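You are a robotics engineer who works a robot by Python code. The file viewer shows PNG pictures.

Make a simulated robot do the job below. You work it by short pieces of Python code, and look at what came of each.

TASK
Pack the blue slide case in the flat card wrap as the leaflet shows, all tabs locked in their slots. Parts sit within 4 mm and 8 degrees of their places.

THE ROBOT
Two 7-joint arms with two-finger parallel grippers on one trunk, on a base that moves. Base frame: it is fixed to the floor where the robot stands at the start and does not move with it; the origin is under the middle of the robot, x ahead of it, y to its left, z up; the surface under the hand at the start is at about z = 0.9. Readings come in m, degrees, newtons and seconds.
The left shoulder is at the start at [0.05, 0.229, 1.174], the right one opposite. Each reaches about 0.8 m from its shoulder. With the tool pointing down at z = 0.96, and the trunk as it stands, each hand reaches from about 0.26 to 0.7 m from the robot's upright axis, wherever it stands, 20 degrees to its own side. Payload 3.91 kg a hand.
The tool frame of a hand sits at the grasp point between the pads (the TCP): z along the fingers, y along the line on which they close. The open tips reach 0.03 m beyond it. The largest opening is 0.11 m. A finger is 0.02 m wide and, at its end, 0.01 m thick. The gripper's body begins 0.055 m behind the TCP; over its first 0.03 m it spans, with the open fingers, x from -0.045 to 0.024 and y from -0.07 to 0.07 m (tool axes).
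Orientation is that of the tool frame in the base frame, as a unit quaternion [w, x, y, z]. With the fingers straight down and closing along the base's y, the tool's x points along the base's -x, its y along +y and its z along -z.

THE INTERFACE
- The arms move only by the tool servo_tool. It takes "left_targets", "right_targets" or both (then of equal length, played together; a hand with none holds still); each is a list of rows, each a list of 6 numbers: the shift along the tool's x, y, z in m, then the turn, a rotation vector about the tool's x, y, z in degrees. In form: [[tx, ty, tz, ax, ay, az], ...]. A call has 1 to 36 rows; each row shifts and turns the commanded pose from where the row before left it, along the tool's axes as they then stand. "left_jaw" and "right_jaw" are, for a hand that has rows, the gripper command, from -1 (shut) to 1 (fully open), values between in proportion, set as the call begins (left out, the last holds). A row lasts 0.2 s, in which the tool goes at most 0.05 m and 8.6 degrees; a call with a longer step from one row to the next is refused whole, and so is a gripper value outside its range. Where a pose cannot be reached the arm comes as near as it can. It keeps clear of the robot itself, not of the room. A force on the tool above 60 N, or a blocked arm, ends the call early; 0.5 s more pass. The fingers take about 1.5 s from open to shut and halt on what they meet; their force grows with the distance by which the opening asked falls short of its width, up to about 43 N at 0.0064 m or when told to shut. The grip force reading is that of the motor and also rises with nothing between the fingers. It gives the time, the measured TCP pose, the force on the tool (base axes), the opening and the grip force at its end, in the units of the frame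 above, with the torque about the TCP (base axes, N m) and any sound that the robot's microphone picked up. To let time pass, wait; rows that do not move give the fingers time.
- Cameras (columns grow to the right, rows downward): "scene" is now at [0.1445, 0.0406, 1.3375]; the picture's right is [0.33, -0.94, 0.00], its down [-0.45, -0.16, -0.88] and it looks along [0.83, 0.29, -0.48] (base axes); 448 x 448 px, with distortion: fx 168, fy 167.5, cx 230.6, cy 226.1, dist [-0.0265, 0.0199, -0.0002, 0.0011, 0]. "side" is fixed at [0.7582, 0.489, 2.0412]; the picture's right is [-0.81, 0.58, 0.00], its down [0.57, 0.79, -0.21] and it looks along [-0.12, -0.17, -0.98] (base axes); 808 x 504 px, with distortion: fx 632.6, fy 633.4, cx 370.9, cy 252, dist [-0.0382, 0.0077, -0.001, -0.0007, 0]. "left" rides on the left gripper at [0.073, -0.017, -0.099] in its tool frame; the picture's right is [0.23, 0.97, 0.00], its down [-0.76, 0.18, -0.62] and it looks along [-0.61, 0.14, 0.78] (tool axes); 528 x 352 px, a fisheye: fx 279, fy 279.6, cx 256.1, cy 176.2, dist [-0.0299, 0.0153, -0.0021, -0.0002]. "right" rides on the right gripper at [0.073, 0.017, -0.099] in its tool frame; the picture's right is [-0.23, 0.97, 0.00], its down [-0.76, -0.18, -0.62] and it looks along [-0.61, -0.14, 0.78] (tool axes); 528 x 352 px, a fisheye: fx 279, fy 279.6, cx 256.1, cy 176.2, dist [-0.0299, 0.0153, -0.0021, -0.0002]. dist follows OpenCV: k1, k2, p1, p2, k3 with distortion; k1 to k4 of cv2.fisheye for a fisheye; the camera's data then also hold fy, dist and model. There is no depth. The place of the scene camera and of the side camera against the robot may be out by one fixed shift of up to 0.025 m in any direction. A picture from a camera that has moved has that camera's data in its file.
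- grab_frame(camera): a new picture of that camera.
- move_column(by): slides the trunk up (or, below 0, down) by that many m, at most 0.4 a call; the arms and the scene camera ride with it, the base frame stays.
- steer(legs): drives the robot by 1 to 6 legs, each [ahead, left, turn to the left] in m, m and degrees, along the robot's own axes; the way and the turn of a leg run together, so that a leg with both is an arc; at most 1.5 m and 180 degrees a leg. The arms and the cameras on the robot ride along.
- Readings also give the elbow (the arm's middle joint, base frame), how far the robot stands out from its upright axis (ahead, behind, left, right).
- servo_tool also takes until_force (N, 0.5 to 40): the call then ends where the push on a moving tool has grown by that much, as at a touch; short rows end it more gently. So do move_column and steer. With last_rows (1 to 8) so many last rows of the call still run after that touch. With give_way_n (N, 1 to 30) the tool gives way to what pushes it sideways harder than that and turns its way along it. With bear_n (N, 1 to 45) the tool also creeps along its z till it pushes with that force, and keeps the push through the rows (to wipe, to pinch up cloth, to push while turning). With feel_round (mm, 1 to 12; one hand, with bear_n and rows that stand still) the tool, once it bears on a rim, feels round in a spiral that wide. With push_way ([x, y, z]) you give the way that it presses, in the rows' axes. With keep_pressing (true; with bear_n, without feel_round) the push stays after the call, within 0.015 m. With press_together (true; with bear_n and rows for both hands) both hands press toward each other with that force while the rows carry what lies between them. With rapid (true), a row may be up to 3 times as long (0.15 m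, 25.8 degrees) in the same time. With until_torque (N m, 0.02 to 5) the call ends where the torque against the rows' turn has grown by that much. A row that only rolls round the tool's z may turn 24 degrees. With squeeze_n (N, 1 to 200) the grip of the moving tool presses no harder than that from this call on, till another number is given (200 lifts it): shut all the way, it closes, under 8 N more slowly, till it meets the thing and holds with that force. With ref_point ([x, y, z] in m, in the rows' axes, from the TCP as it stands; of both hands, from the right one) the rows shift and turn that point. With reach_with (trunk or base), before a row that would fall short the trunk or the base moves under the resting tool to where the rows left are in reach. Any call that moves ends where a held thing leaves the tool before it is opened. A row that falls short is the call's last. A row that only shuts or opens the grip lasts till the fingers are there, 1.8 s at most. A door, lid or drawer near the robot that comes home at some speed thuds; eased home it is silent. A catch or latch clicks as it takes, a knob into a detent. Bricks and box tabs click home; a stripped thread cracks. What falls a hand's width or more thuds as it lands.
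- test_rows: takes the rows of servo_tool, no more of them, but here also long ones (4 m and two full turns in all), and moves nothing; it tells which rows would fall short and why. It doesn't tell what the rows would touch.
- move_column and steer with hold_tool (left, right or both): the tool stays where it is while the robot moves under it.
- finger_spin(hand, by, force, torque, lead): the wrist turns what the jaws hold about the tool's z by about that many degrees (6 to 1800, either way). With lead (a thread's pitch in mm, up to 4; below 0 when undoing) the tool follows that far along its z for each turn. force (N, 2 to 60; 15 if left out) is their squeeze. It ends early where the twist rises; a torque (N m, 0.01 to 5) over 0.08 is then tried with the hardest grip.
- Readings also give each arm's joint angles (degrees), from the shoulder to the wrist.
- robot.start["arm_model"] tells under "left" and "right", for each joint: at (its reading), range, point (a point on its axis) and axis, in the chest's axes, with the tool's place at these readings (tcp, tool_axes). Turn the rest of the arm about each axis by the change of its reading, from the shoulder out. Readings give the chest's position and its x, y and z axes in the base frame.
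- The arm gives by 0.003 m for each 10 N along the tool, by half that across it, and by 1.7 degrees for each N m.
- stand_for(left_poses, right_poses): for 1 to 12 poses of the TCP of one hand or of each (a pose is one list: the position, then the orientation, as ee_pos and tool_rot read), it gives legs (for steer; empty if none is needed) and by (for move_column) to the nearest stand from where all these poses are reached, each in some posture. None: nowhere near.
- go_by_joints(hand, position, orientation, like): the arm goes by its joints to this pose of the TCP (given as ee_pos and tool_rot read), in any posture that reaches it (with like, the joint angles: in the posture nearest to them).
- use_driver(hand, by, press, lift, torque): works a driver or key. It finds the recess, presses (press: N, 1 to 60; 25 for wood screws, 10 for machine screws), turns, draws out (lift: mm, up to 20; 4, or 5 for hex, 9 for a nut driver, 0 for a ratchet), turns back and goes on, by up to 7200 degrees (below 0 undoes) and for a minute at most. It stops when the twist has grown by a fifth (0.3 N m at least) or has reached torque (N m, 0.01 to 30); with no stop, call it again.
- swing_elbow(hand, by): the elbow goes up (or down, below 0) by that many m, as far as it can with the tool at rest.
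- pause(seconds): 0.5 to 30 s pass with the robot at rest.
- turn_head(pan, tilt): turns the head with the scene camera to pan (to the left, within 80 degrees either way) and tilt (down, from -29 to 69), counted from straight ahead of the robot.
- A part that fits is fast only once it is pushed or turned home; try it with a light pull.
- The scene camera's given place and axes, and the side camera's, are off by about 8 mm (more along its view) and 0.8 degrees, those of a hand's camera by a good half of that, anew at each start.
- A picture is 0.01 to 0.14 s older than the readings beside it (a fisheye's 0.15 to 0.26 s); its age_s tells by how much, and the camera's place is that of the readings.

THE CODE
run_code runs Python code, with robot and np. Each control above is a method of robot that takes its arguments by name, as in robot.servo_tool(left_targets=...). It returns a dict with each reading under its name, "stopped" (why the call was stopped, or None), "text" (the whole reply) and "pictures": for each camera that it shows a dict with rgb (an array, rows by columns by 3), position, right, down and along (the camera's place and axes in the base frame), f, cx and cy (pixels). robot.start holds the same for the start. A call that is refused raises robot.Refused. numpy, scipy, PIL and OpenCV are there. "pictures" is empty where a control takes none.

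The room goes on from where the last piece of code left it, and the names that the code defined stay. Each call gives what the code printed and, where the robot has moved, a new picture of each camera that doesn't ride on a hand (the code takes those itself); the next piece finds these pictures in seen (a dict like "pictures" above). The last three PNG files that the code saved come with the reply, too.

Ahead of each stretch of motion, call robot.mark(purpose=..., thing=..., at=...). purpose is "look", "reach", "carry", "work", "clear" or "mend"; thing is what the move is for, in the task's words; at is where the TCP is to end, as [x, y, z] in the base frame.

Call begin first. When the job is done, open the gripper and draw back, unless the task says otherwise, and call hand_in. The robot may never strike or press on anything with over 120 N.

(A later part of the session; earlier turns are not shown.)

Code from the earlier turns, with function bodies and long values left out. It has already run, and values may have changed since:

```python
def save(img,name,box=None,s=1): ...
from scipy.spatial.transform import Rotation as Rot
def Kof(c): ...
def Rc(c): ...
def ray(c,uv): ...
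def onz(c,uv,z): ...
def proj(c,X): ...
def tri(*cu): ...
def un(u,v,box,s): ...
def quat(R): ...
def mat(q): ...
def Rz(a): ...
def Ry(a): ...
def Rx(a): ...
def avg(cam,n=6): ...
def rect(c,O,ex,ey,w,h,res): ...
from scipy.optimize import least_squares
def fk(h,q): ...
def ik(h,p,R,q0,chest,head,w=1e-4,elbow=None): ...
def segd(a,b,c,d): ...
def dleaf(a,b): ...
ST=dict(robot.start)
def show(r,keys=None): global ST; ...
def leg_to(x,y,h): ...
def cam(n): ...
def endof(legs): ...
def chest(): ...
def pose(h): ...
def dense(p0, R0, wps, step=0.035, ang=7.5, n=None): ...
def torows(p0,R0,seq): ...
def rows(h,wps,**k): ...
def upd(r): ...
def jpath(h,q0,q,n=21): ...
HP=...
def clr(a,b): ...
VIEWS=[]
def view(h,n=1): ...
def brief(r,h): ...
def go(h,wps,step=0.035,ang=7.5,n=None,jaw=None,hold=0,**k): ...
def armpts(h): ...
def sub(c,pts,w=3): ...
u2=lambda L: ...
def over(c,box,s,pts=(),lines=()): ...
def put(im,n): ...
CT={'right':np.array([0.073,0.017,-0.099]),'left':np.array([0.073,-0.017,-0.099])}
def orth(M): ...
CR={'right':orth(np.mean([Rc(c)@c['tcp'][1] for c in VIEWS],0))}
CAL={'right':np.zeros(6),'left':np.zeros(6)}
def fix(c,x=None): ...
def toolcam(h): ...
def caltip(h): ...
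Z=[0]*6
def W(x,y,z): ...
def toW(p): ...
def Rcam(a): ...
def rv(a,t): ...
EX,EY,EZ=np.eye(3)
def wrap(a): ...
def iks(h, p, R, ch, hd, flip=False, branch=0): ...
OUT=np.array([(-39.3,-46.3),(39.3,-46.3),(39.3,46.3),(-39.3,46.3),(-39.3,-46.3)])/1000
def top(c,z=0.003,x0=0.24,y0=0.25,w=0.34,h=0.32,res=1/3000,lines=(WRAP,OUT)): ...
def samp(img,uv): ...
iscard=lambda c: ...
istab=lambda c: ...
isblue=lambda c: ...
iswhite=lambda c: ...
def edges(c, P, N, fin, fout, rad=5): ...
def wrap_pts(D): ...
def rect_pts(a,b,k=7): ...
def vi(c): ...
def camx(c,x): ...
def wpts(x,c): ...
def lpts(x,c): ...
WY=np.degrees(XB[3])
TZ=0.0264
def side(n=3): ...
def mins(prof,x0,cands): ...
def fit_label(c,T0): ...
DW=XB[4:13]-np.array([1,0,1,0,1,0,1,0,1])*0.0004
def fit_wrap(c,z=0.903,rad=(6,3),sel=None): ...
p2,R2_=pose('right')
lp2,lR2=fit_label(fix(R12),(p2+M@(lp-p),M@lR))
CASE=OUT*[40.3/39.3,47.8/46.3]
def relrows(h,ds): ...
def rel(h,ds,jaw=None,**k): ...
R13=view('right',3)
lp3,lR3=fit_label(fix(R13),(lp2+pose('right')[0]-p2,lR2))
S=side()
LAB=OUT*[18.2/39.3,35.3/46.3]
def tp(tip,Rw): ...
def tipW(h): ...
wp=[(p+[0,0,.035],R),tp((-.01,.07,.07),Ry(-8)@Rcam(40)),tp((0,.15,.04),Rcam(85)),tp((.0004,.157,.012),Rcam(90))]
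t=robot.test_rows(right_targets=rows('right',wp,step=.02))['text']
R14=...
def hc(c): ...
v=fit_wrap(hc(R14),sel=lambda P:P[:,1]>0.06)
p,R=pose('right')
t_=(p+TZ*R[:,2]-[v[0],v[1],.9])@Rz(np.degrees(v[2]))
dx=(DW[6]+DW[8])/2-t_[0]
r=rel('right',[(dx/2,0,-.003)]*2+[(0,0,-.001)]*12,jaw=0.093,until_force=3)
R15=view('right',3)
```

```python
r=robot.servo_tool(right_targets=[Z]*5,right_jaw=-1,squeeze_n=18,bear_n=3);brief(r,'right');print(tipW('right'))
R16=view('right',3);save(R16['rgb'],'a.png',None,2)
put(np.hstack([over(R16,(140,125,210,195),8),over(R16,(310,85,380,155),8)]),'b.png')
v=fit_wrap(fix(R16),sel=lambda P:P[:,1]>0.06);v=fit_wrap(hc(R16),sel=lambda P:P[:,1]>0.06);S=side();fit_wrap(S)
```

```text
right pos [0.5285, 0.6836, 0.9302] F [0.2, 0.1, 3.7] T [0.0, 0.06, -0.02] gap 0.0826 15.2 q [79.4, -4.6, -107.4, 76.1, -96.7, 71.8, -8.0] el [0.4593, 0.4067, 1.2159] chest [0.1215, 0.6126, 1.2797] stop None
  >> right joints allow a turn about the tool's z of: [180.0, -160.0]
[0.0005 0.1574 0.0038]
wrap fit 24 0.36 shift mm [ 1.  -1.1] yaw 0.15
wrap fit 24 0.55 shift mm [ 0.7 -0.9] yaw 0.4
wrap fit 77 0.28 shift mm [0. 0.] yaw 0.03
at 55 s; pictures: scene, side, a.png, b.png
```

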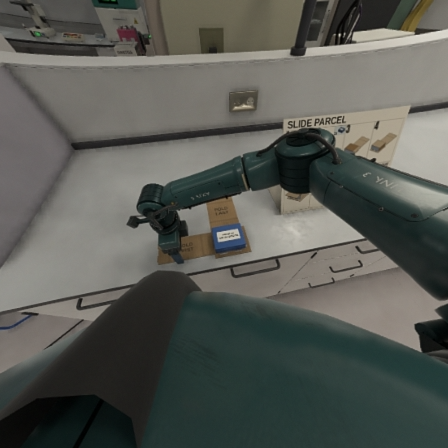

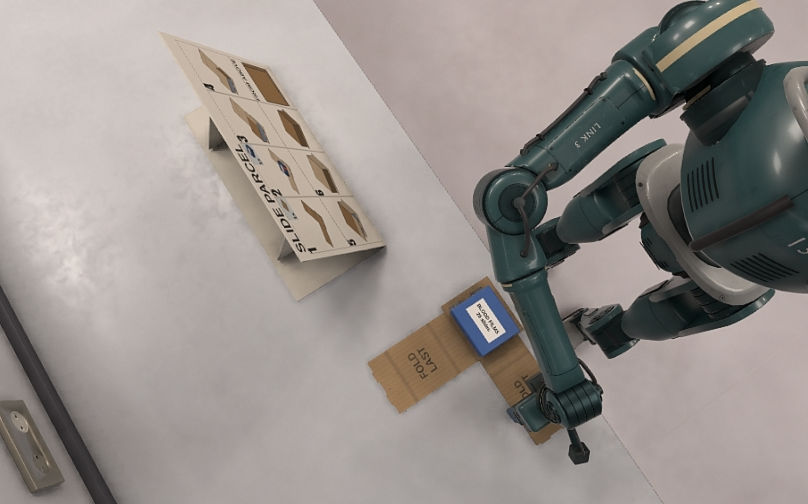

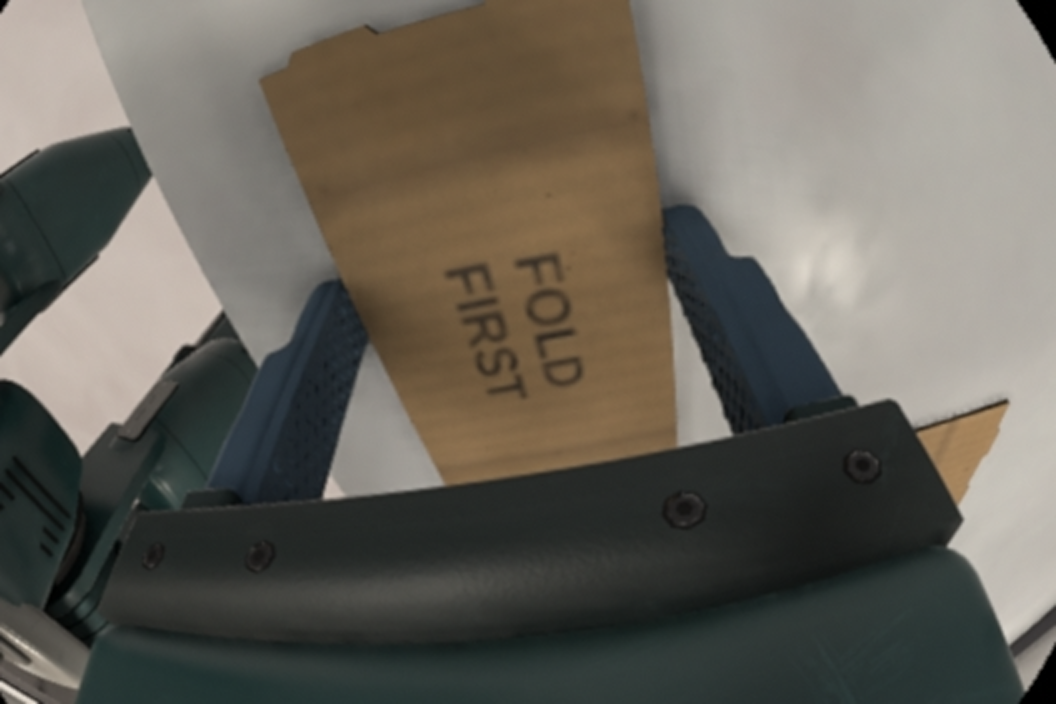

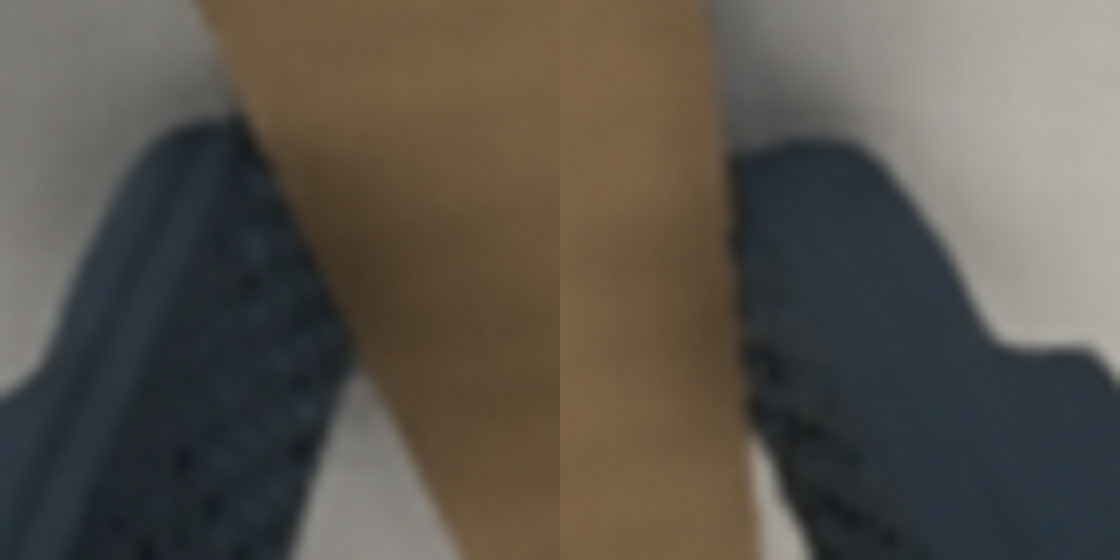

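```python
TZ=0.03;ch,hd=chest()
pL,RL=tp((0,.27,.075),Rx(-33)@Rcam(180))
o=iks('left',pL,RL,ch,hd,flip=True)
for i in (18,21,24,27):
    J=jpath('left',np.array(ST['left_joint angles']),o[1][i],21)
    P_=np.array([a for a,b,c in J]);u=P_[-1]-P_[0];u/=np.linalg.norm(u)
    print(o[0][i],o[1][i].round(),o[2][i],o[3][i],[toW(a).round(2).tolist() for a in P_[::4]],P_[:,2].min(),pL[2],np.linalg.norm(np.cross(P_-P_[0],u),axis=1).max())
def arc(h,pivot,axis,deg,n):
    p0,R0=pose(h);ax=Rz(WY)@np.array(axis,float);c=W(*pivot)
    return [(c+rv(ax,a)@(p0-c),rv(ax,a)@R0) for a in np.linspace(0,deg,n+1)[1:]]
print(robot.test_rows(right_targets=torows(*pose('right'),arc('right',(0,.051,.0015),EX,95,20)))['text'])
```

```text
60.0 [ 113.   60. -143.  111.  129.  -36.   19.] [0.3609 1.0893 1.3307] 3.661243507479128 [[-0.06, 0.46, 0.36], [-0.05, 0.47, 0.29], [-0.03, 0.42, 0.22], [-0.01, 0.34, 0.17], [-0.01, 0.28, 0.13], [-0.0, 0.29, 0.1]] 1.000168844185682 1.0001601170383627 0.05356686308219403
75.0 [  92.   67. -115.  111.  113.  -47.   29.] [0.3378 1.1088 1.2759] 31.521162076116426 [[-0.06, 0.46, 0.36], [-0.05, 0.48, 0.29], [-0.04, 0.45, 0.23], [-0.02, 0.39, 0.17], [-0.0, 0.33, 0.13], [-0.0, 0.29, 0.1]] 1.0001711989447335 1.0001601170383627 0.06832402101920539
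90.0 [ 59.  69. -76. 111. 102. -59.  33.] [0.3169 1.1125 1.2171] 33.20712251658901 [[-0.06, 0.46, 0.36], [-0.05, 0.48, 0.3], [-0.04, 0.47, 0.24], [-0.02, 0.42, 0.18], [-0.0, 0.36, 0.13], [-0.0, 0.29, 0.1]] 1.0001832886841233 1.0001601170383627 0.07438340375775222
105.0 [ 34.  63. -44. 111.  93. -71.  35.] [0.2995 1.1003 1.1582] 33.20712251658901 [[-0.06, 0.46, 0.36], [-0.05, 0.47, 0.3], [-0.04, 0.46, 0.24], [-0.02, 0.43, 0.18], [-0.01, 0.37, 0.13], [-0.0, 0.29, 0.1]] 1.0001884693547165 1.0001601170383627 0.07369201603242143
every row is in reach
at 55 s; pictures: scene, side
```

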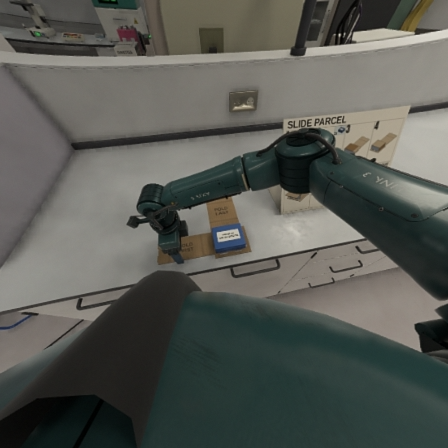

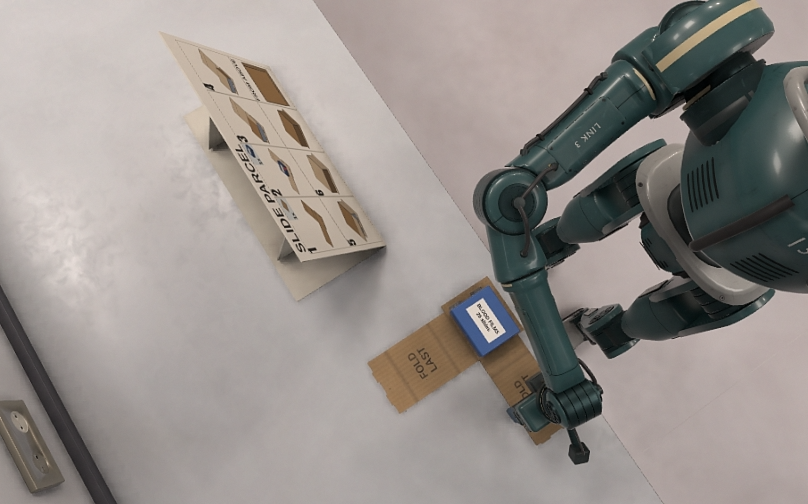

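```python
robot.mark(purpose='work',thing='FOLD FIRST arm of the card wrap',at=arc('right',(0,.051,.0015),EX,90,1)[-1][0].tolist())
def goseq(h,seq,hold=0,jaw=None,**k):
    a={h+'_targets':torows(*pose(h),seq)+[Z]*hold}
    if jaw is not None: a[h+'_jaw']=float(np.clip(jaw/0.055-1,-1,1))
    r=robot.servo_tool(**a,**k);brief(r,h);print('tip',tipW(h));return r
r=goseq('right',arc('right',(0,.051,.0015),EX,35,10),hold=3)
R17=view('right',2);save(R17['rgb'],'a.png',None,2)
S=side();fit_wrap(S,sel=lambda P:P[:,1]<0.055)
L2=view('left',2);Cn=avg('scene',3)
put(np.hstack([over(L2,(0,0,150,150),4),over(Cn,(140,165,260,285),5)]),'b.png')
```

```text
right pos [0.5268, 0.6469, 0.9831] F [0.0, -0.6, -0.7] T [-0.11, 0.04, 0.0] gap 0.0826 14.5 q [74.2, 23.8, -96.7, 100.4, -97.1, 46.1, -16.9] el [0.431, 0.2585, 1.1946] chest [0.1216, 0.6125, 1.2797] stop None
  >> right joints allow a turn about the tool's z of: [190.0, -150.0]
tip [0.0003 0.138  0.0585]
wrap fit 44 0.13 shift mm [-0.8 -4.1] yaw -0.17
at 58 s; pictures: scene, side, a.png, b.png
```

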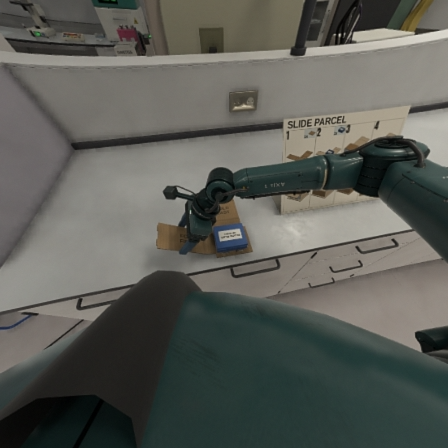

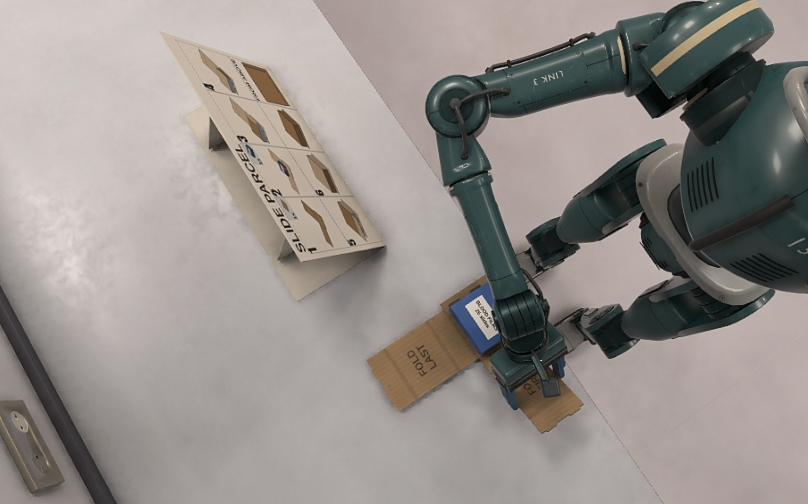

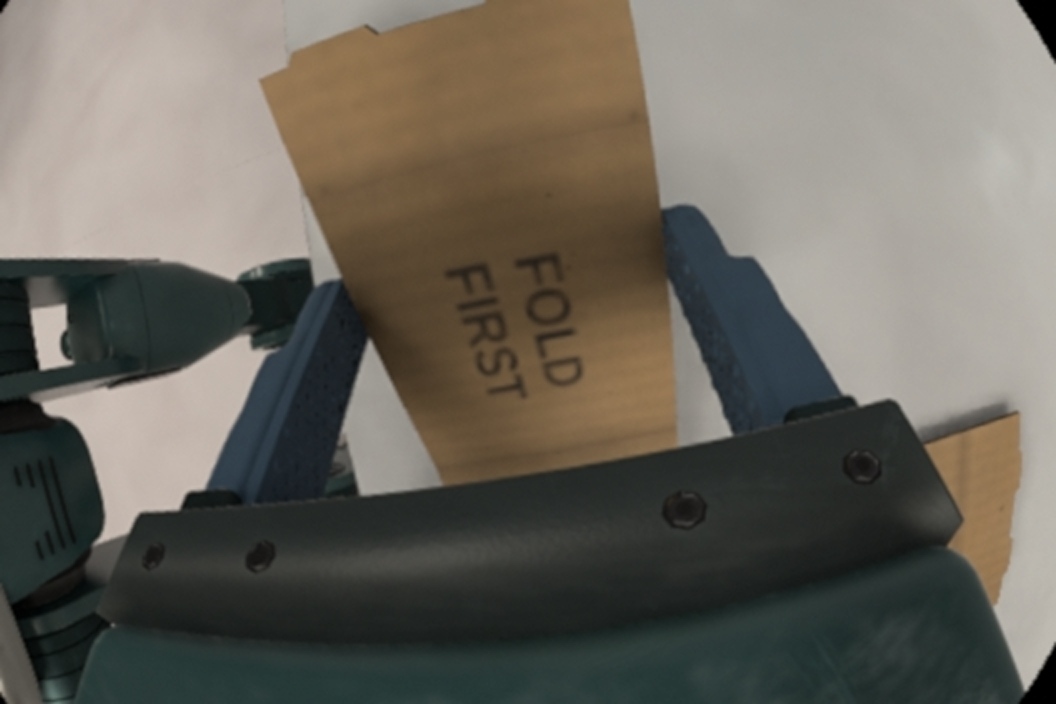

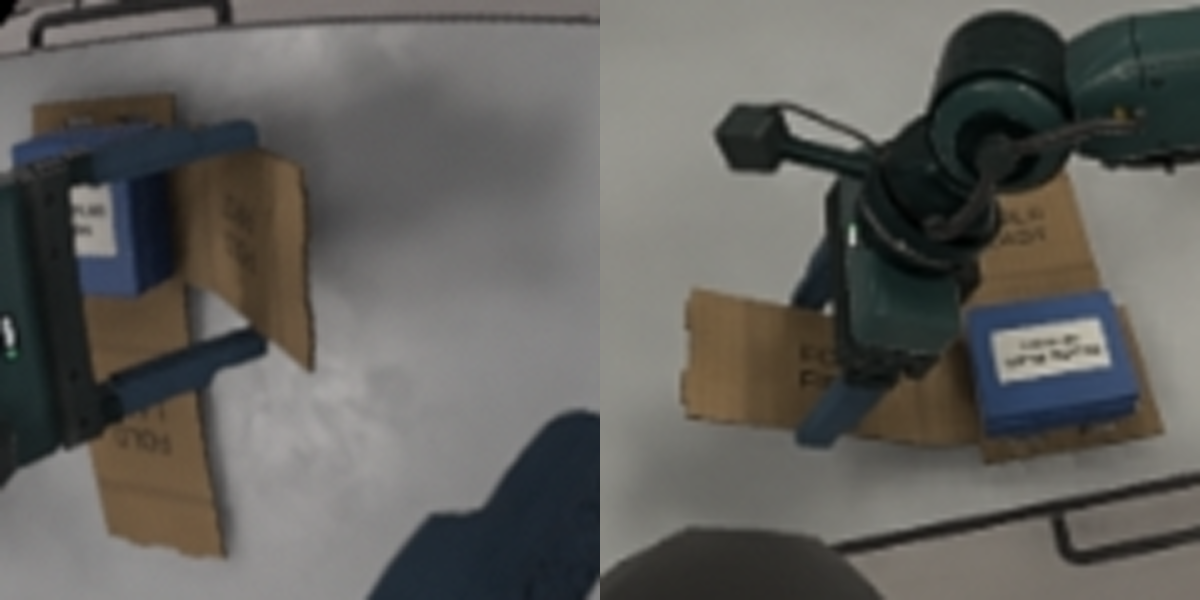

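```python
TH=0.003
ARM={1:dict(h=0.0513,L=(0.0362,0.104,0.034),w=(-0.0418,0.0425),d=EY,s=EX),2:dict(h=0.0445,L=(0.0391,0.0895,0.0375),w=(-0.0531,0.0514),d=EX,s=EY)}
def chain(k,ang):
    A=ARM[k];p=A['d']*A['h']+EZ*TH/2;t=0;P=[p];U=[];N=[]
    for L,a in zip(A['L'],ang):
        t+=np.radians(a);u=A['d']*np.cos(t)+EZ*np.sin(t);U.append(u);N.append(-A['d']*np.sin(t)+EZ*np.cos(t));p=p+L*u;P.append(p)
    return P,U,N
def model(m):
    # m: base xyz, rpy (deg), arm1 angles, arm2 angles -> list of (a,b,outward,normal)
    E=[];z=TH/2
    E.append((np.array([DW[0],DW[1],z]),np.array([DW[2],DW[1],z]),-EY,EZ));E.append((np.array([DW[0],DW[1],z]),np.array([DW[0],DW[5],z]),-EX,EZ))
    E.append((np.array([DW[0],DW[5],z]),np.array([DW[8],DW[5],z]),EY,EZ));E.append((np.array([DW[2],DW[1],z]),np.array([DW[2],DW[3],z]),EX,EZ))
    for k,ang in ((1,m[6:9]),(2,m[9:12])):
        A=ARM[k];P,U,N=chain(k,ang)
        for i in range(3):
            for w,sg in zip(A['w'],(-1,1)): E.append((P[i]+w*A['s'],P[i+1]+w*A['s'],sg*A['s'],N[i]))
        for i in range(3): E.append((P[i+1]+A['w'][0]*A['s'],P[i+1]+A['w'][1]*A['s'],U[i]*(i==2),N[i]))
    R=Rz(WY)@Rot.from_euler('xyz',m[3:6],degrees=True).as_matrix();o=W(*m[:3])
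    return [(o+R@a,o+R@b,R@n,R@q) for a,b,n,q in E]
def mpts(m,c):
    P=[];T_=[];N=[]
    for j,(a,b,n,q) in enumerate(model(m)):
        if np.linalg.norm(n)<.5: continue
        L=np.linalg.norm(b-a);s=np.linspace(.004/L,1-.004/L,max(2,int(round(L/.008+.01))))
        if j in (12,21): s=np.array([.05,.42,.5,.58,.95])
        P.append(a+(b-a)*s[:,None]);T_.append(np.tile((b-a)/L,(len(s),1)))
        v=c['position']-(a+b)/2;w=np.cross(b-a,v);w/=np.linalg.norm(w);w*=np.sign(w@n)
        P[-1]=P[-1]+q*np.sign(w@q)*TH/2;N.append(np.tile(w,(len(s),1)))
    return np.vstack(P),np.vstack(N),np.vstack(T_)
def edges3(c,P,N,T_,fin,fout,rad):
    a=proj(c,P);tng=proj(c,P+T_*1e-3)-a;tng/=np.linalg.norm(tng,axis=1,keepdims=True)
    n=np.c_[-tng[:,1],tng[:,0]];n*=np.sign(((proj(c,P+N*1e-3)-a)*n).sum(1))[:,None]
    s=np.arange(-rad-3,rad+3.01,0.25);H_,W_=c['rgb'].shape[:2]
    pr=np.mean([samp(c['rgb'],a[:,None]+n[:,None]*s[None,:,None]+tng[:,None]*k) for k in (-1,0,1)],0)
    ok=np.zeros(len(P),bool);uv=a.copy();I=fin(pr);O=fout(pr)
    for i in range(len(P)):
        if not(4<a[i,0]<W_-4 and 4<a[i,1]<H_-4): continue
        g=np.linalg.norm(pr[i,4:]-pr[i,:-4],axis=1)[10:-10]*(I[i,2:-22]&O[i,22:-2]);k=g.argmax()+12
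        if g.max()<=0: continue
        ci,co=pr[i,k-10],pr[i,k+10];f=((pr[i,k-8:k+9]-ci)@(co-ci))/((co-ci)@(co-ci))
        uv[i]=a[i]+n[i]*(s[k+8]+.125-np.clip(f,0,1).sum()*.25);ok[i]=True
    return ok,uv,n
def fit_model(cams,m0,sig,rads=(5,3,2)):
    m=np.array(m0,float);sig=np.array(sig,float);v=np.r_[m,np.zeros(3*len(cams))]
    def cc(i,v): d=dict(cams[i]);d['position']=d['position']+v[12+3*i:15+3*i];return d
    sc=np.concatenate([[.0002 if c['hand']=='side' else .001]*3 for c in cams])
    for rad in rads:
        OB=[edges3(cc(i,v),*mpts(v[:12],cc(i,v)),iscard,istab,rad*(1.5 if cams[i]['model']=='fisheye' else 1)) for i in range(len(cams))]
        def f(v): return [((proj(cc(i,v),mpts(v[:12],cc(i,v))[0])-uv)*n).sum(1)[ok]/.5 for i,(ok,uv,n) in enumerate(OB)]+[(v[:12]-m)/sig,v[12:]/sc]
        s=least_squares(lambda v:np.concatenate(f(v)),v,x_scale=np.r_[[.001]*3,[1]*9,[.001]*3*len(cams)],loss='cauchy',f_scale=2,max_nfev=20);v=s.x
    print('fit',[(len(e),round(float(np.median(np.abs(e)))*.5,2)) for e in f(v)[:-2] if len(e)],'base mm',(v[:3]*1000).round(1),'rpy',v[3:6].round(1),'arm1',v[6:9].round(1),'arm2',v[9:12].round(1),'cam',(v[12:]*1000).round(1))
    return v[:12]
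def mlines(m): return [[a,b] for a,b,n,q in model(m)]
# calibrate the scene camera on the picture taken while the wrap lay flat is not kept; use the side and left cameras
Cn['hand']='scene';CAL['scene']=np.zeros(6)
M_=fit_model([S,fix(L2),fix(R17)],[0,-.003,.006,5,0,0,12,18,0,0,0,0],[.005]*3+[8,2,3,20,20,5,3,2,2])
put(np.hstack([over(fix(L2),(0,0,150,150),4,lines=mlines(M_)),over(Cn,(140,165,260,285),5,lines=mlines(M_))]),'a.png')
put(over(S,(350,260,600,460),4,lines=mlines(M_)),'b.png')
r=robot.pause(seconds=1);brief(r,'right')
```

```text
fit [(86, 0.16), (74, 0.22), (46, 0.13)] base mm [-0.9 -4.4  4. ] rpy [ 4.8  0.1 -0. ] arm1 [12.4 18.1 -0.2] arm2 [ 2.4 -2.2 -2. ] cam [-0.  -0.   0.  -0.7  0.2  0.3  1.2  1.6 -0.5]
right pos [0.5268, 0.6469, 0.9831] F [0.3, -0.7, -0.2] T [-0.06, 0.03, 0.03] gap 0.0826 15.1 q [74.2, 23.8, -96.7, 100.4, -97.1, 46.1, -16.9] el [0.431, 0.2585, 1.1946] chest [0.1217, 0.6126, 1.2797] stop None
at 59 s; pictures: scene, side, a.png, b.png
```

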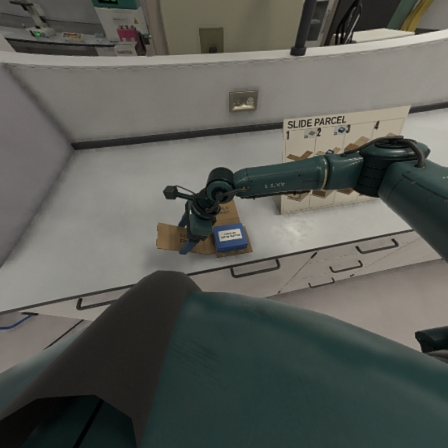

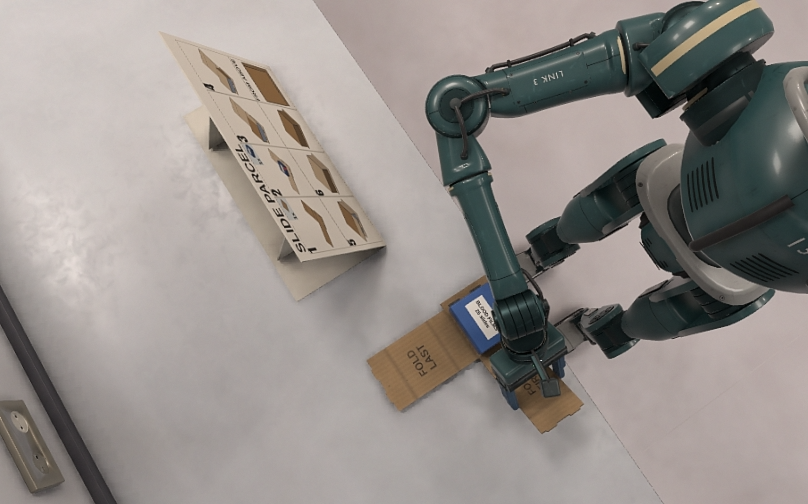

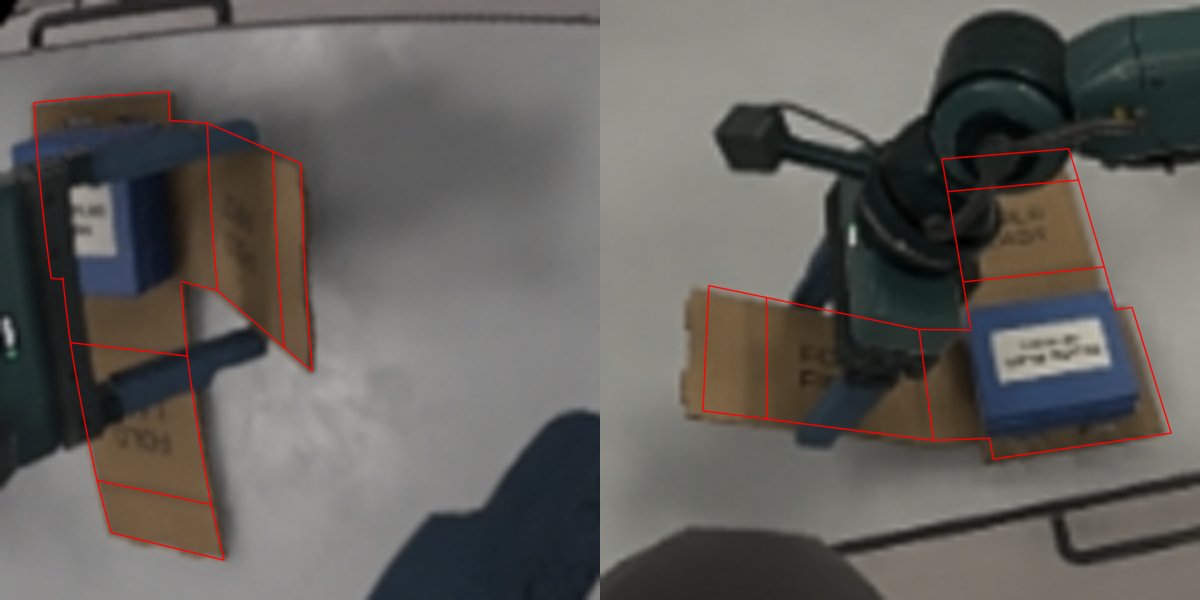

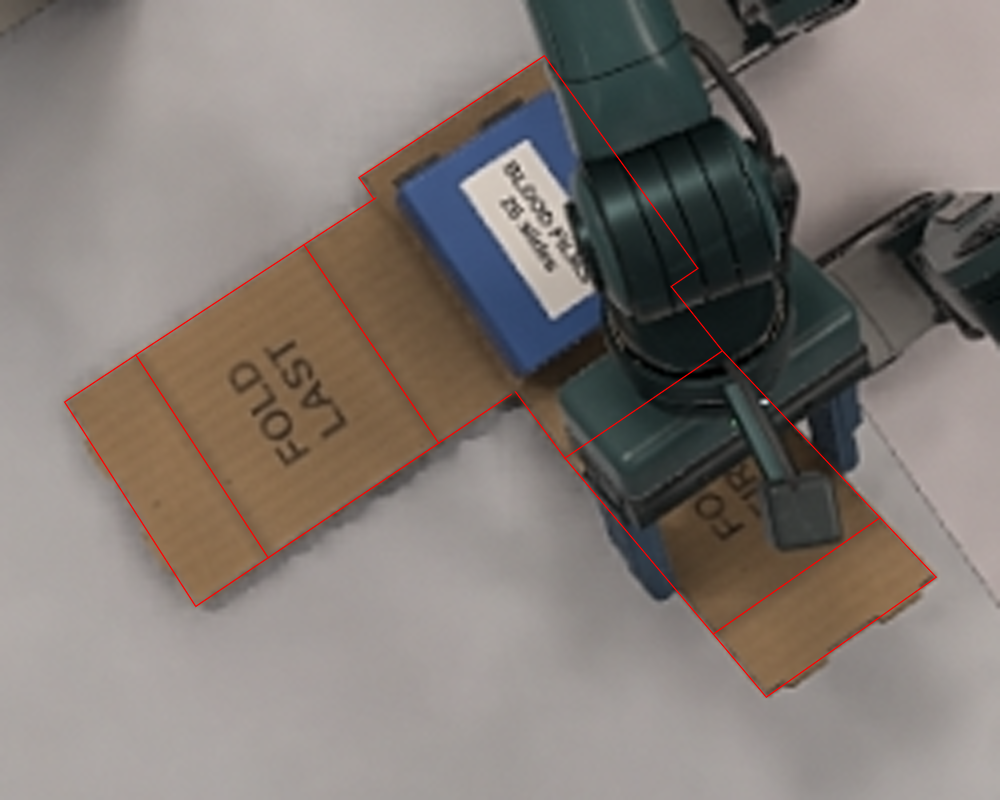

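```python
def panel_pose(k,a,th,s,off,base=(0,0,0)):
    # point s along the top panel, off along its inner normal; wrap frame
    P,U,N=chain(k,(a,th-a,0));A=ARM[k]
    return np.array(base)+P[1]+s*U[1]+off*N[1]+A['s']*np.mean(A['w'])
t0=tipW('right');seq=[]
e0=t0-panel_pose(1,17.2,35,.0698,-.0015,(0,-.004,0));print(e0)
for u in np.linspace(0,1,14)[1:]:
    th=35+55*u;a=17.2+(47-17.2)*u
    seq.append(tp(panel_pose(1,a,th,.0698,-.0015,(0,-.004,0))+e0*max(0,1-1.5*u),Rx(th)@Rcam(90)))
r=goseq('right',seq,hold=4,squeeze_n=28)
R18=view('right',2);save(R18['rgb'],'a.png',None,2)
S=side();L3=view('left',2);Cn=avg('scene',3);Cn['hand']='scene'
M_=fit_model([S,fix(L3),fix(R18)],[-.001,-.004,0,0,0,0,47,43,0,0,0,0],[.005]*3+[8,1,3,20,20,5,1,1,1])
put(np.hstack([over(fix(L3),(0,0,150,150),4,lines=mlines(M_)),over(Cn,(160,165,280,285),5,lines=mlines(M_))]),'b.png')
```

```text
[-0.     -0.0019  0.0075]
right pos [0.5262, 0.5697, 0.9989] F [0.4, 1.2, -0.1] T [-0.07, 0.0, 0.0] gap 0.0828 25.0 q [28.2, 36.1, -54.6, 91.0, -39.7, 49.1, -100.2] el [0.2779, 0.2065, 1.0567] chest [0.1216, 0.6127, 1.2797] stop None
  >> right joints allow a turn about the tool's z of: [330.0, -80.0]
tip [0.0027 0.0736 0.0988]
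fit [(94, 0.11), (71, 0.1), (44, 0.12)] base mm [ 0.8 -2.4  0.3] rpy [ 0.2 -0.1  0.1] arm1 [47.9 41.5  0.9] arm2 [-0.6  0.2  0.6] cam [ 0.  -0.  -0.  -1.1  0.   0.1  0.1  0.5  0.6]
at 62 s; pictures: scene, side, a.png, b.png
```

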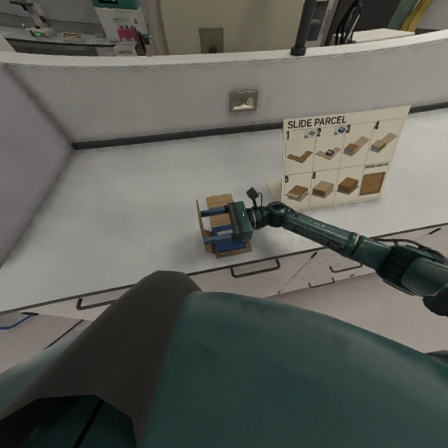

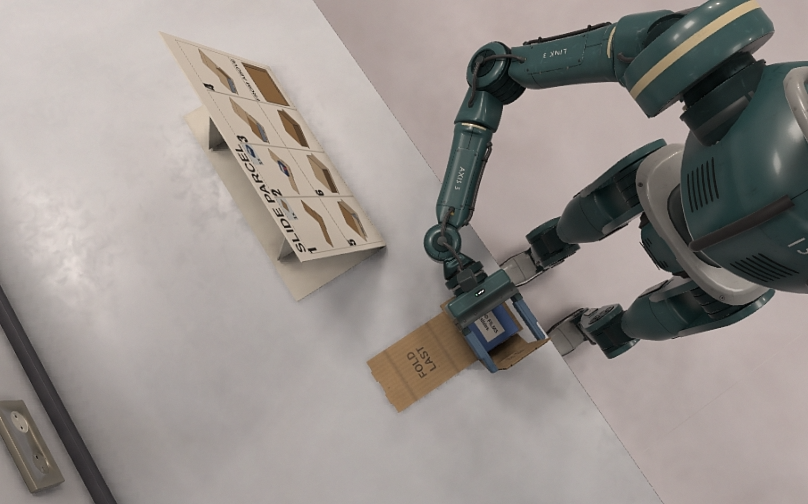

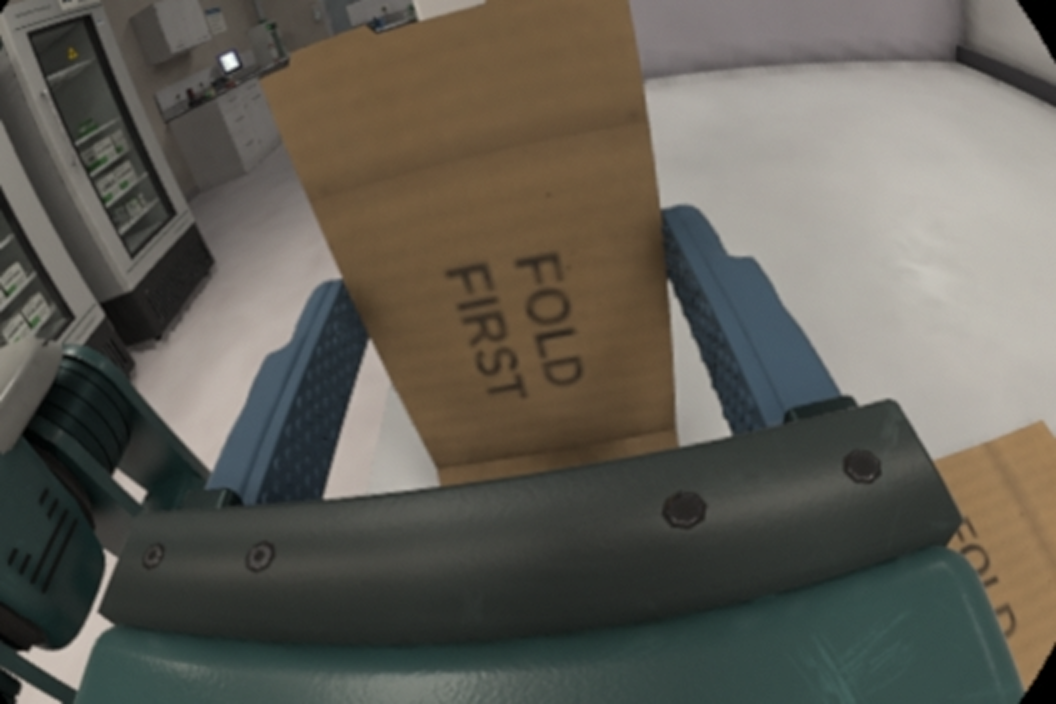

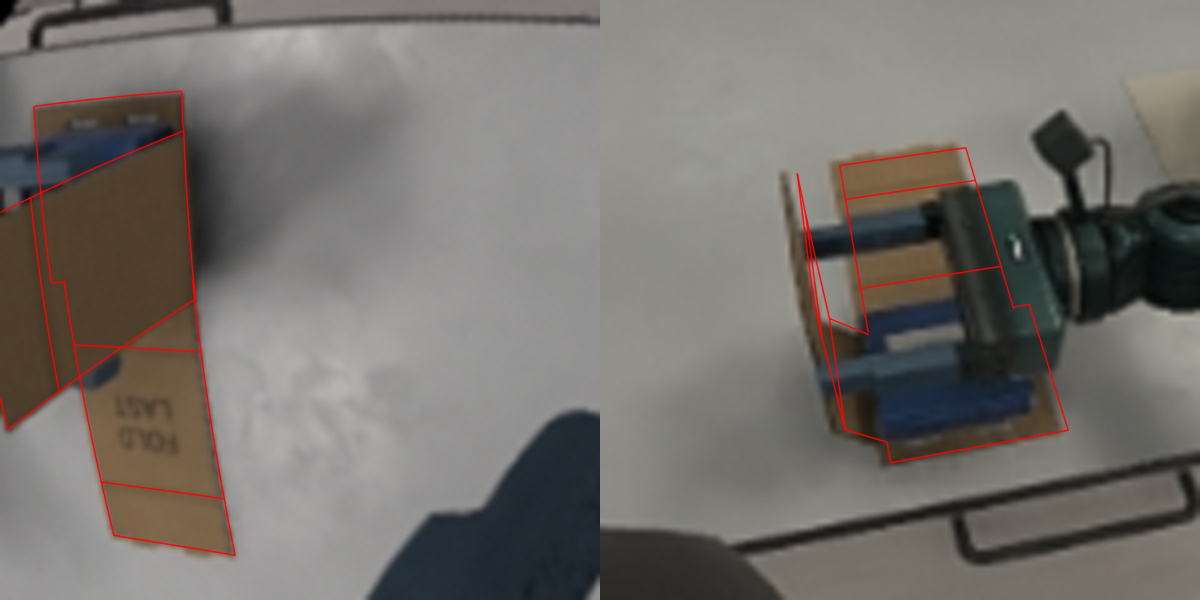

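```python
ch,hd=chest()
def RL1(th): return Rx(th-180)@Rcam(-90)
pL,RL=tp((.002,.135,.085),RL1(97))
o=iks('left',pL,RL,ch,hd)
for i in (18,21,24,27,30,33):
    J=jpath('left',np.array(ST['left_joint angles']),o[1][i],21)
    P_=np.array([a for a,b,c in J]);u=P_[-1]-P_[0];u/=np.linalg.norm(u)
    HW=np.array([toW(a+HP@b.T) for a,b,c in J])
    print(o[0][i],o[1][i].round(),o[2][i],round(o[3][i]),[toW(a).round(2).tolist() for a in P_[::4]],HW[...,2].min().round(3),HW[...,1].min().round(3),np.linalg.norm(np.cross(P_-P_[0],u),axis=1).max().round(3))
for a,th in ((48,90),(70,135),(90,180)):
    o=iks('left',*tp(panel_pose(1,a,th,.044,.002),RL1(th)),ch,hd)
    print(th,[(o[0][i],o[1][i].round().tolist()) for i in (21,27,33)])
r=robot.pause(seconds=1);brief(r,'right')
```

```text
60.0 [  79.   49. -127.   94.   26.   48. -147.] [0.4088 1.0473 1.2253] 20 [[-0.06, 0.46, 0.36], [0.02, 0.52, 0.27], [0.09, 0.51, 0.18], [0.14, 0.41, 0.13], [0.11, 0.26, 0.11], [0.0, 0.16, 0.09]] 0.039 0.133 0.226
75.0 [  63.   53. -105.   94.    6.   45. -132.] [0.376  1.0646 1.185 ] 40 [[-0.06, 0.46, 0.36], [0.03, 0.53, 0.28], [0.1, 0.54, 0.21], [0.15, 0.45, 0.16], [0.12, 0.29, 0.13], [0.0, 0.16, 0.09]] 0.05 0.135 0.238
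90.0 [  45.   54.  -80.   94.  -15.   46. -117.] [0.3426 1.0679 1.1416] 50 [[-0.06, 0.46, 0.36], [0.04, 0.54, 0.3], [0.12, 0.55, 0.24], [0.16, 0.47, 0.19], [0.13, 0.31, 0.15], [0.0, 0.16, 0.09]] 0.051 0.135 0.243
105.0 [  29.   50.  -56.   94.  -34.   50. -103.] [0.3109 1.057  1.0983] 50 [[-0.06, 0.46, 0.36], [0.05, 0.53, 0.31], [0.13, 0.55, 0.27], [0.17, 0.47, 0.23], [0.13, 0.31, 0.17], [0.0, 0.16, 0.09]] 0.051 0.135 0.243
120.0 [ 17.  42. -38.  94. -50.  58. -93.] [0.283  1.0326 1.0579] 50 [[-0.06, 0.46, 0.36], [0.07, 0.53, 0.31], [0.15, 0.55, 0.29], [0.17, 0.46, 0.26], [0.12, 0.31, 0.19], [0.0, 0.16, 0.09]] 0.051 0.135 0.241
135.0 [ 10.  33. -23.  94. -64.  67. -86.] [0.2608 0.9964 1.0232] 48 [[-0.06, 0.46, 0.36], [0.08, 0.53, 0.32], [0.16, 0.54, 0.32], [0.17, 0.45, 0.29], [0.11, 0.3, 0.21], [0.0, 0.16, 0.09]] 0.051 0.135 0.237
90 [(np.float64(75.0), [62.0, 42.0, -110.0, 89.0, 22.0, 46.0, -147.0]), (np.float64(105.0), [35.0, 42.0, -69.0, 89.0, -20.0, 46.0, -117.0]), (np.float64(135.0), [15.0, 29.0, -36.0, 89.0, -55.0, 59.0, -96.0])]
135 [(np.float64(75.0), [86.0, 33.0, -115.0, 106.0, -78.0, 22.0, -31.0]), (np.float64(105.0), [58.0, 36.0, -80.0, 106.0, -97.0, 46.0, -29.0]), (np.float64(135.0), [33.0, 26.0, -48.0, 106.0, -111.0, 70.0, -36.0])]
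180 [(np.float64(75.0), [89.0, 2.0, -111.0, 87.0, -90.0, 69.0, -4.0]), (np.float64(105.0), [69.0, 5.0, -87.0, 87.0, -111.0, 89.0, -8.0]), (np.float64(135.0), [49.0, 0.0, -64.0, 87.0, -135.0, 107.0, -19.0])]
right pos [0.5262, 0.5697, 0.9989] F [0.1, 0.1, -1.1] T [-0.04, -0.03, -0.01] gap 0.0828 24.6 q [28.2, 36.1, -54.6, 91.0, -39.7, 49.0, -100.2] el [0.2779, 0.2065, 1.0567] chest [0.1216, 0.6127, 1.2797] stop None
at 63 s; pictures: scene, side
```

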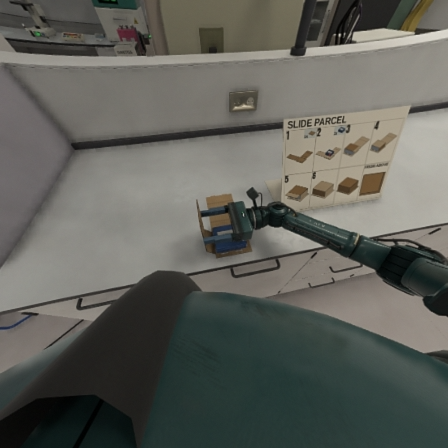

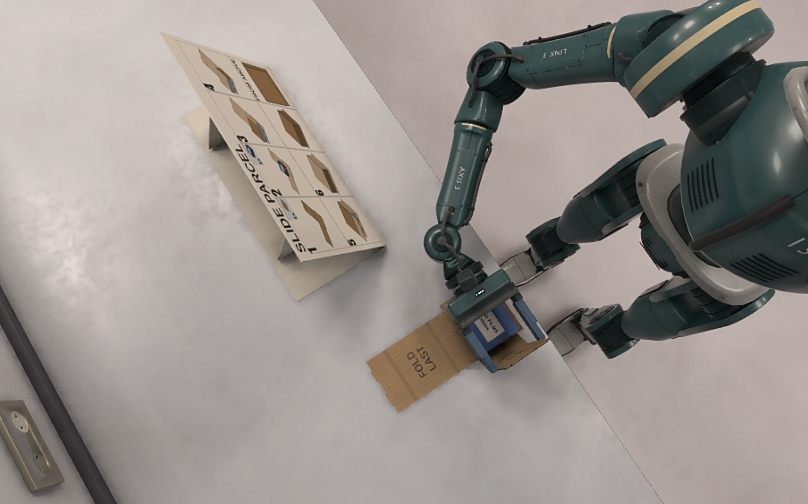

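```python
best=None
for tipp,yw,th in [((.04,.2,.11),10,103),((.06,.21,.115),15,105),((.08,.22,.12),20,108)]:
    pL,RL=tp(tipp,Rz(yw)@RL1(th));o=iks('left',pL,RL,ch,hd);qt=o[1][27]
    J=jpath('left',np.array(ST['left_joint angles']),qt,21)
    P_=np.array([a for a,b,c in J]);u=P_[-1]-P_[0];u/=np.linalg.norm(u);HW=np.array([toW(a+HP@b.T) for a,b,c in J])
    dev=np.linalg.norm(np.cross(P_-P_[0],u),axis=1).max();print(tipp,qt.round(),dev,HW[...,2].min(),HW[...,1].min())
    if dev<0.18 and best is None: best=(pL,RL,qt)
tg=panel_pose(1,M_[6],M_[6]+M_[7],.044,.0025,M_[:3]);print(tg)
if best is not None:
    robot.mark(purpose='reach',thing='FOLD FIRST arm of the card wrap',at=tp(tg,RL1(90))[0].tolist())
    r=robot.go_by_joints(hand='left',position=best[0].tolist(),orientation=quat(best[1]),like=best[2].tolist());brief(r,'left')
    L4=view('left',2);save(L4['rgb'],'b.png',None,2)
    if r['stopped'] is None:
        r=go('left',[tp(tg+[0,.045,.005],RL1(92)),tp(tg+[0,.014,0],RL1(89.7))],step=.02,jaw=0.098);print(tipW('left'))
        L5=view('left',3);save(L5['rgb'],'a.png',None,2)
```

```text
(0.04, 0.2, 0.11) [ 23.  57. -42.  98. -42.  48. -91.] 0.2287879229700914 0.08529447499723686 0.1887528962353272
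(0.06, 0.21, 0.115) [ 23.  58. -41.  99. -45.  44. -86.] 0.22702624987229658 0.09355558808328346 0.19321177374120946
(0.08, 0.22, 0.12) [ 25.  59. -41. 100. -51.  40. -78.] 0.22552539081644 0.10349598223585621 0.19779941517670743
[0.0011 0.0711 0.0727]
at 63 s; pictures: none, as the robot has not moved
```

```python
pL,RL=tp((.002,.135,.085),RL1(97));qf=iks('left',pL,RL,ch,hd)[1][27];q0=np.array(ST['left_joint angles']);best=None
for fr in (0.86,0.83,0.8,0.77):
    qt=q0+(qf-q0)*fr;J=jpath('left',q0,qt,21)
    P_=np.array([a for a,b,c in J]);u=P_[-1]-P_[0];u/=np.linalg.norm(u)
    dev=np.linalg.norm(np.cross(P_-P_[0],u),axis=1).max();print(fr,qt.round(),dev,toW(P_[-1]))
    if dev<0.188 and best is None: best=(J[-1][0],J[-1][1],qt)
if best is not None:
    robot.mark(purpose='reach',thing='FOLD FIRST arm of the card wrap',at=tp(tg,RL1(90))[0].tolist())
    r=robot.go_by_joints(hand='left',position=best[0].tolist(),orientation=quat(best[1]),like=best[2].tolist());brief(r,'left')
    L4=view('left',2);save(L4['rgb'],'b.png',None,2)
    wp=[tp(tg+[0.003,.05,.008],RL1(93)),tp(tg+[0,.014,0],RL1(89.7))]
    t=robot.test_rows(left_targets=rows('left',wp,step=.025))['text'];print(t)
    if r['stopped'] is None and t.startswith('every') and ST['left_joint angles'][5]>0:
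        r=go('left',wp,step=.025,jaw=0.098);print(tipW('left'))
        L5=view('left',3);save(L5['rgb'],'a.png',None,2)
```

```text
0.86 [ 25.  59. -47.  97. -13.  31. -85.] 0.21462137625760938 [0.0981 0.2603 0.1469]
0.83 [ 25.  61. -45.  97.  -8.  26. -81.] 0.20465917309343604 [0.1142 0.2851 0.1581]
0.8 [ 24.  64. -43.  98.  -3.  22. -78.] 0.1932000003907178 [0.1281 0.3106 0.1689]
0.77 [ 23.  66. -41.  99.   1.  18. -74.] 0.18016967861618075 [0.1399 0.3364 0.1791]
left pos [0.6738, 0.8564, 1.0776] F [-0.2, 0.6, -0.5] T [0.0, -0.01, 0.03] gap 0.1099 0.1 q [23.0, 65.4, -41.0, 98.8, 0.8, 17.4, -73.3] el [0.2707, 1.1089, 1.1513] chest [0.1217, 0.6126, 1.2797] stop None
every row is in reach
left pos [0.526, 0.6445, 0.973] F [0.4, -0.3, -0.4] T [-0.01, 0.0, 0.03] gap 0.0979 0.1 q [24.8, 39.6, -53.9, 88.8, -34.5, 51.5, -107.7] el [0.3111, 1.0141, 1.0586] chest [0.1216, 0.6127, 1.2797] stop None
  >> left joints allow a turn about the tool's z of: [80.0, -340.0]
[-0.0006  0.0884  0.073 ]
at 70 s; pictures: scene, side, b.png, a.png
```

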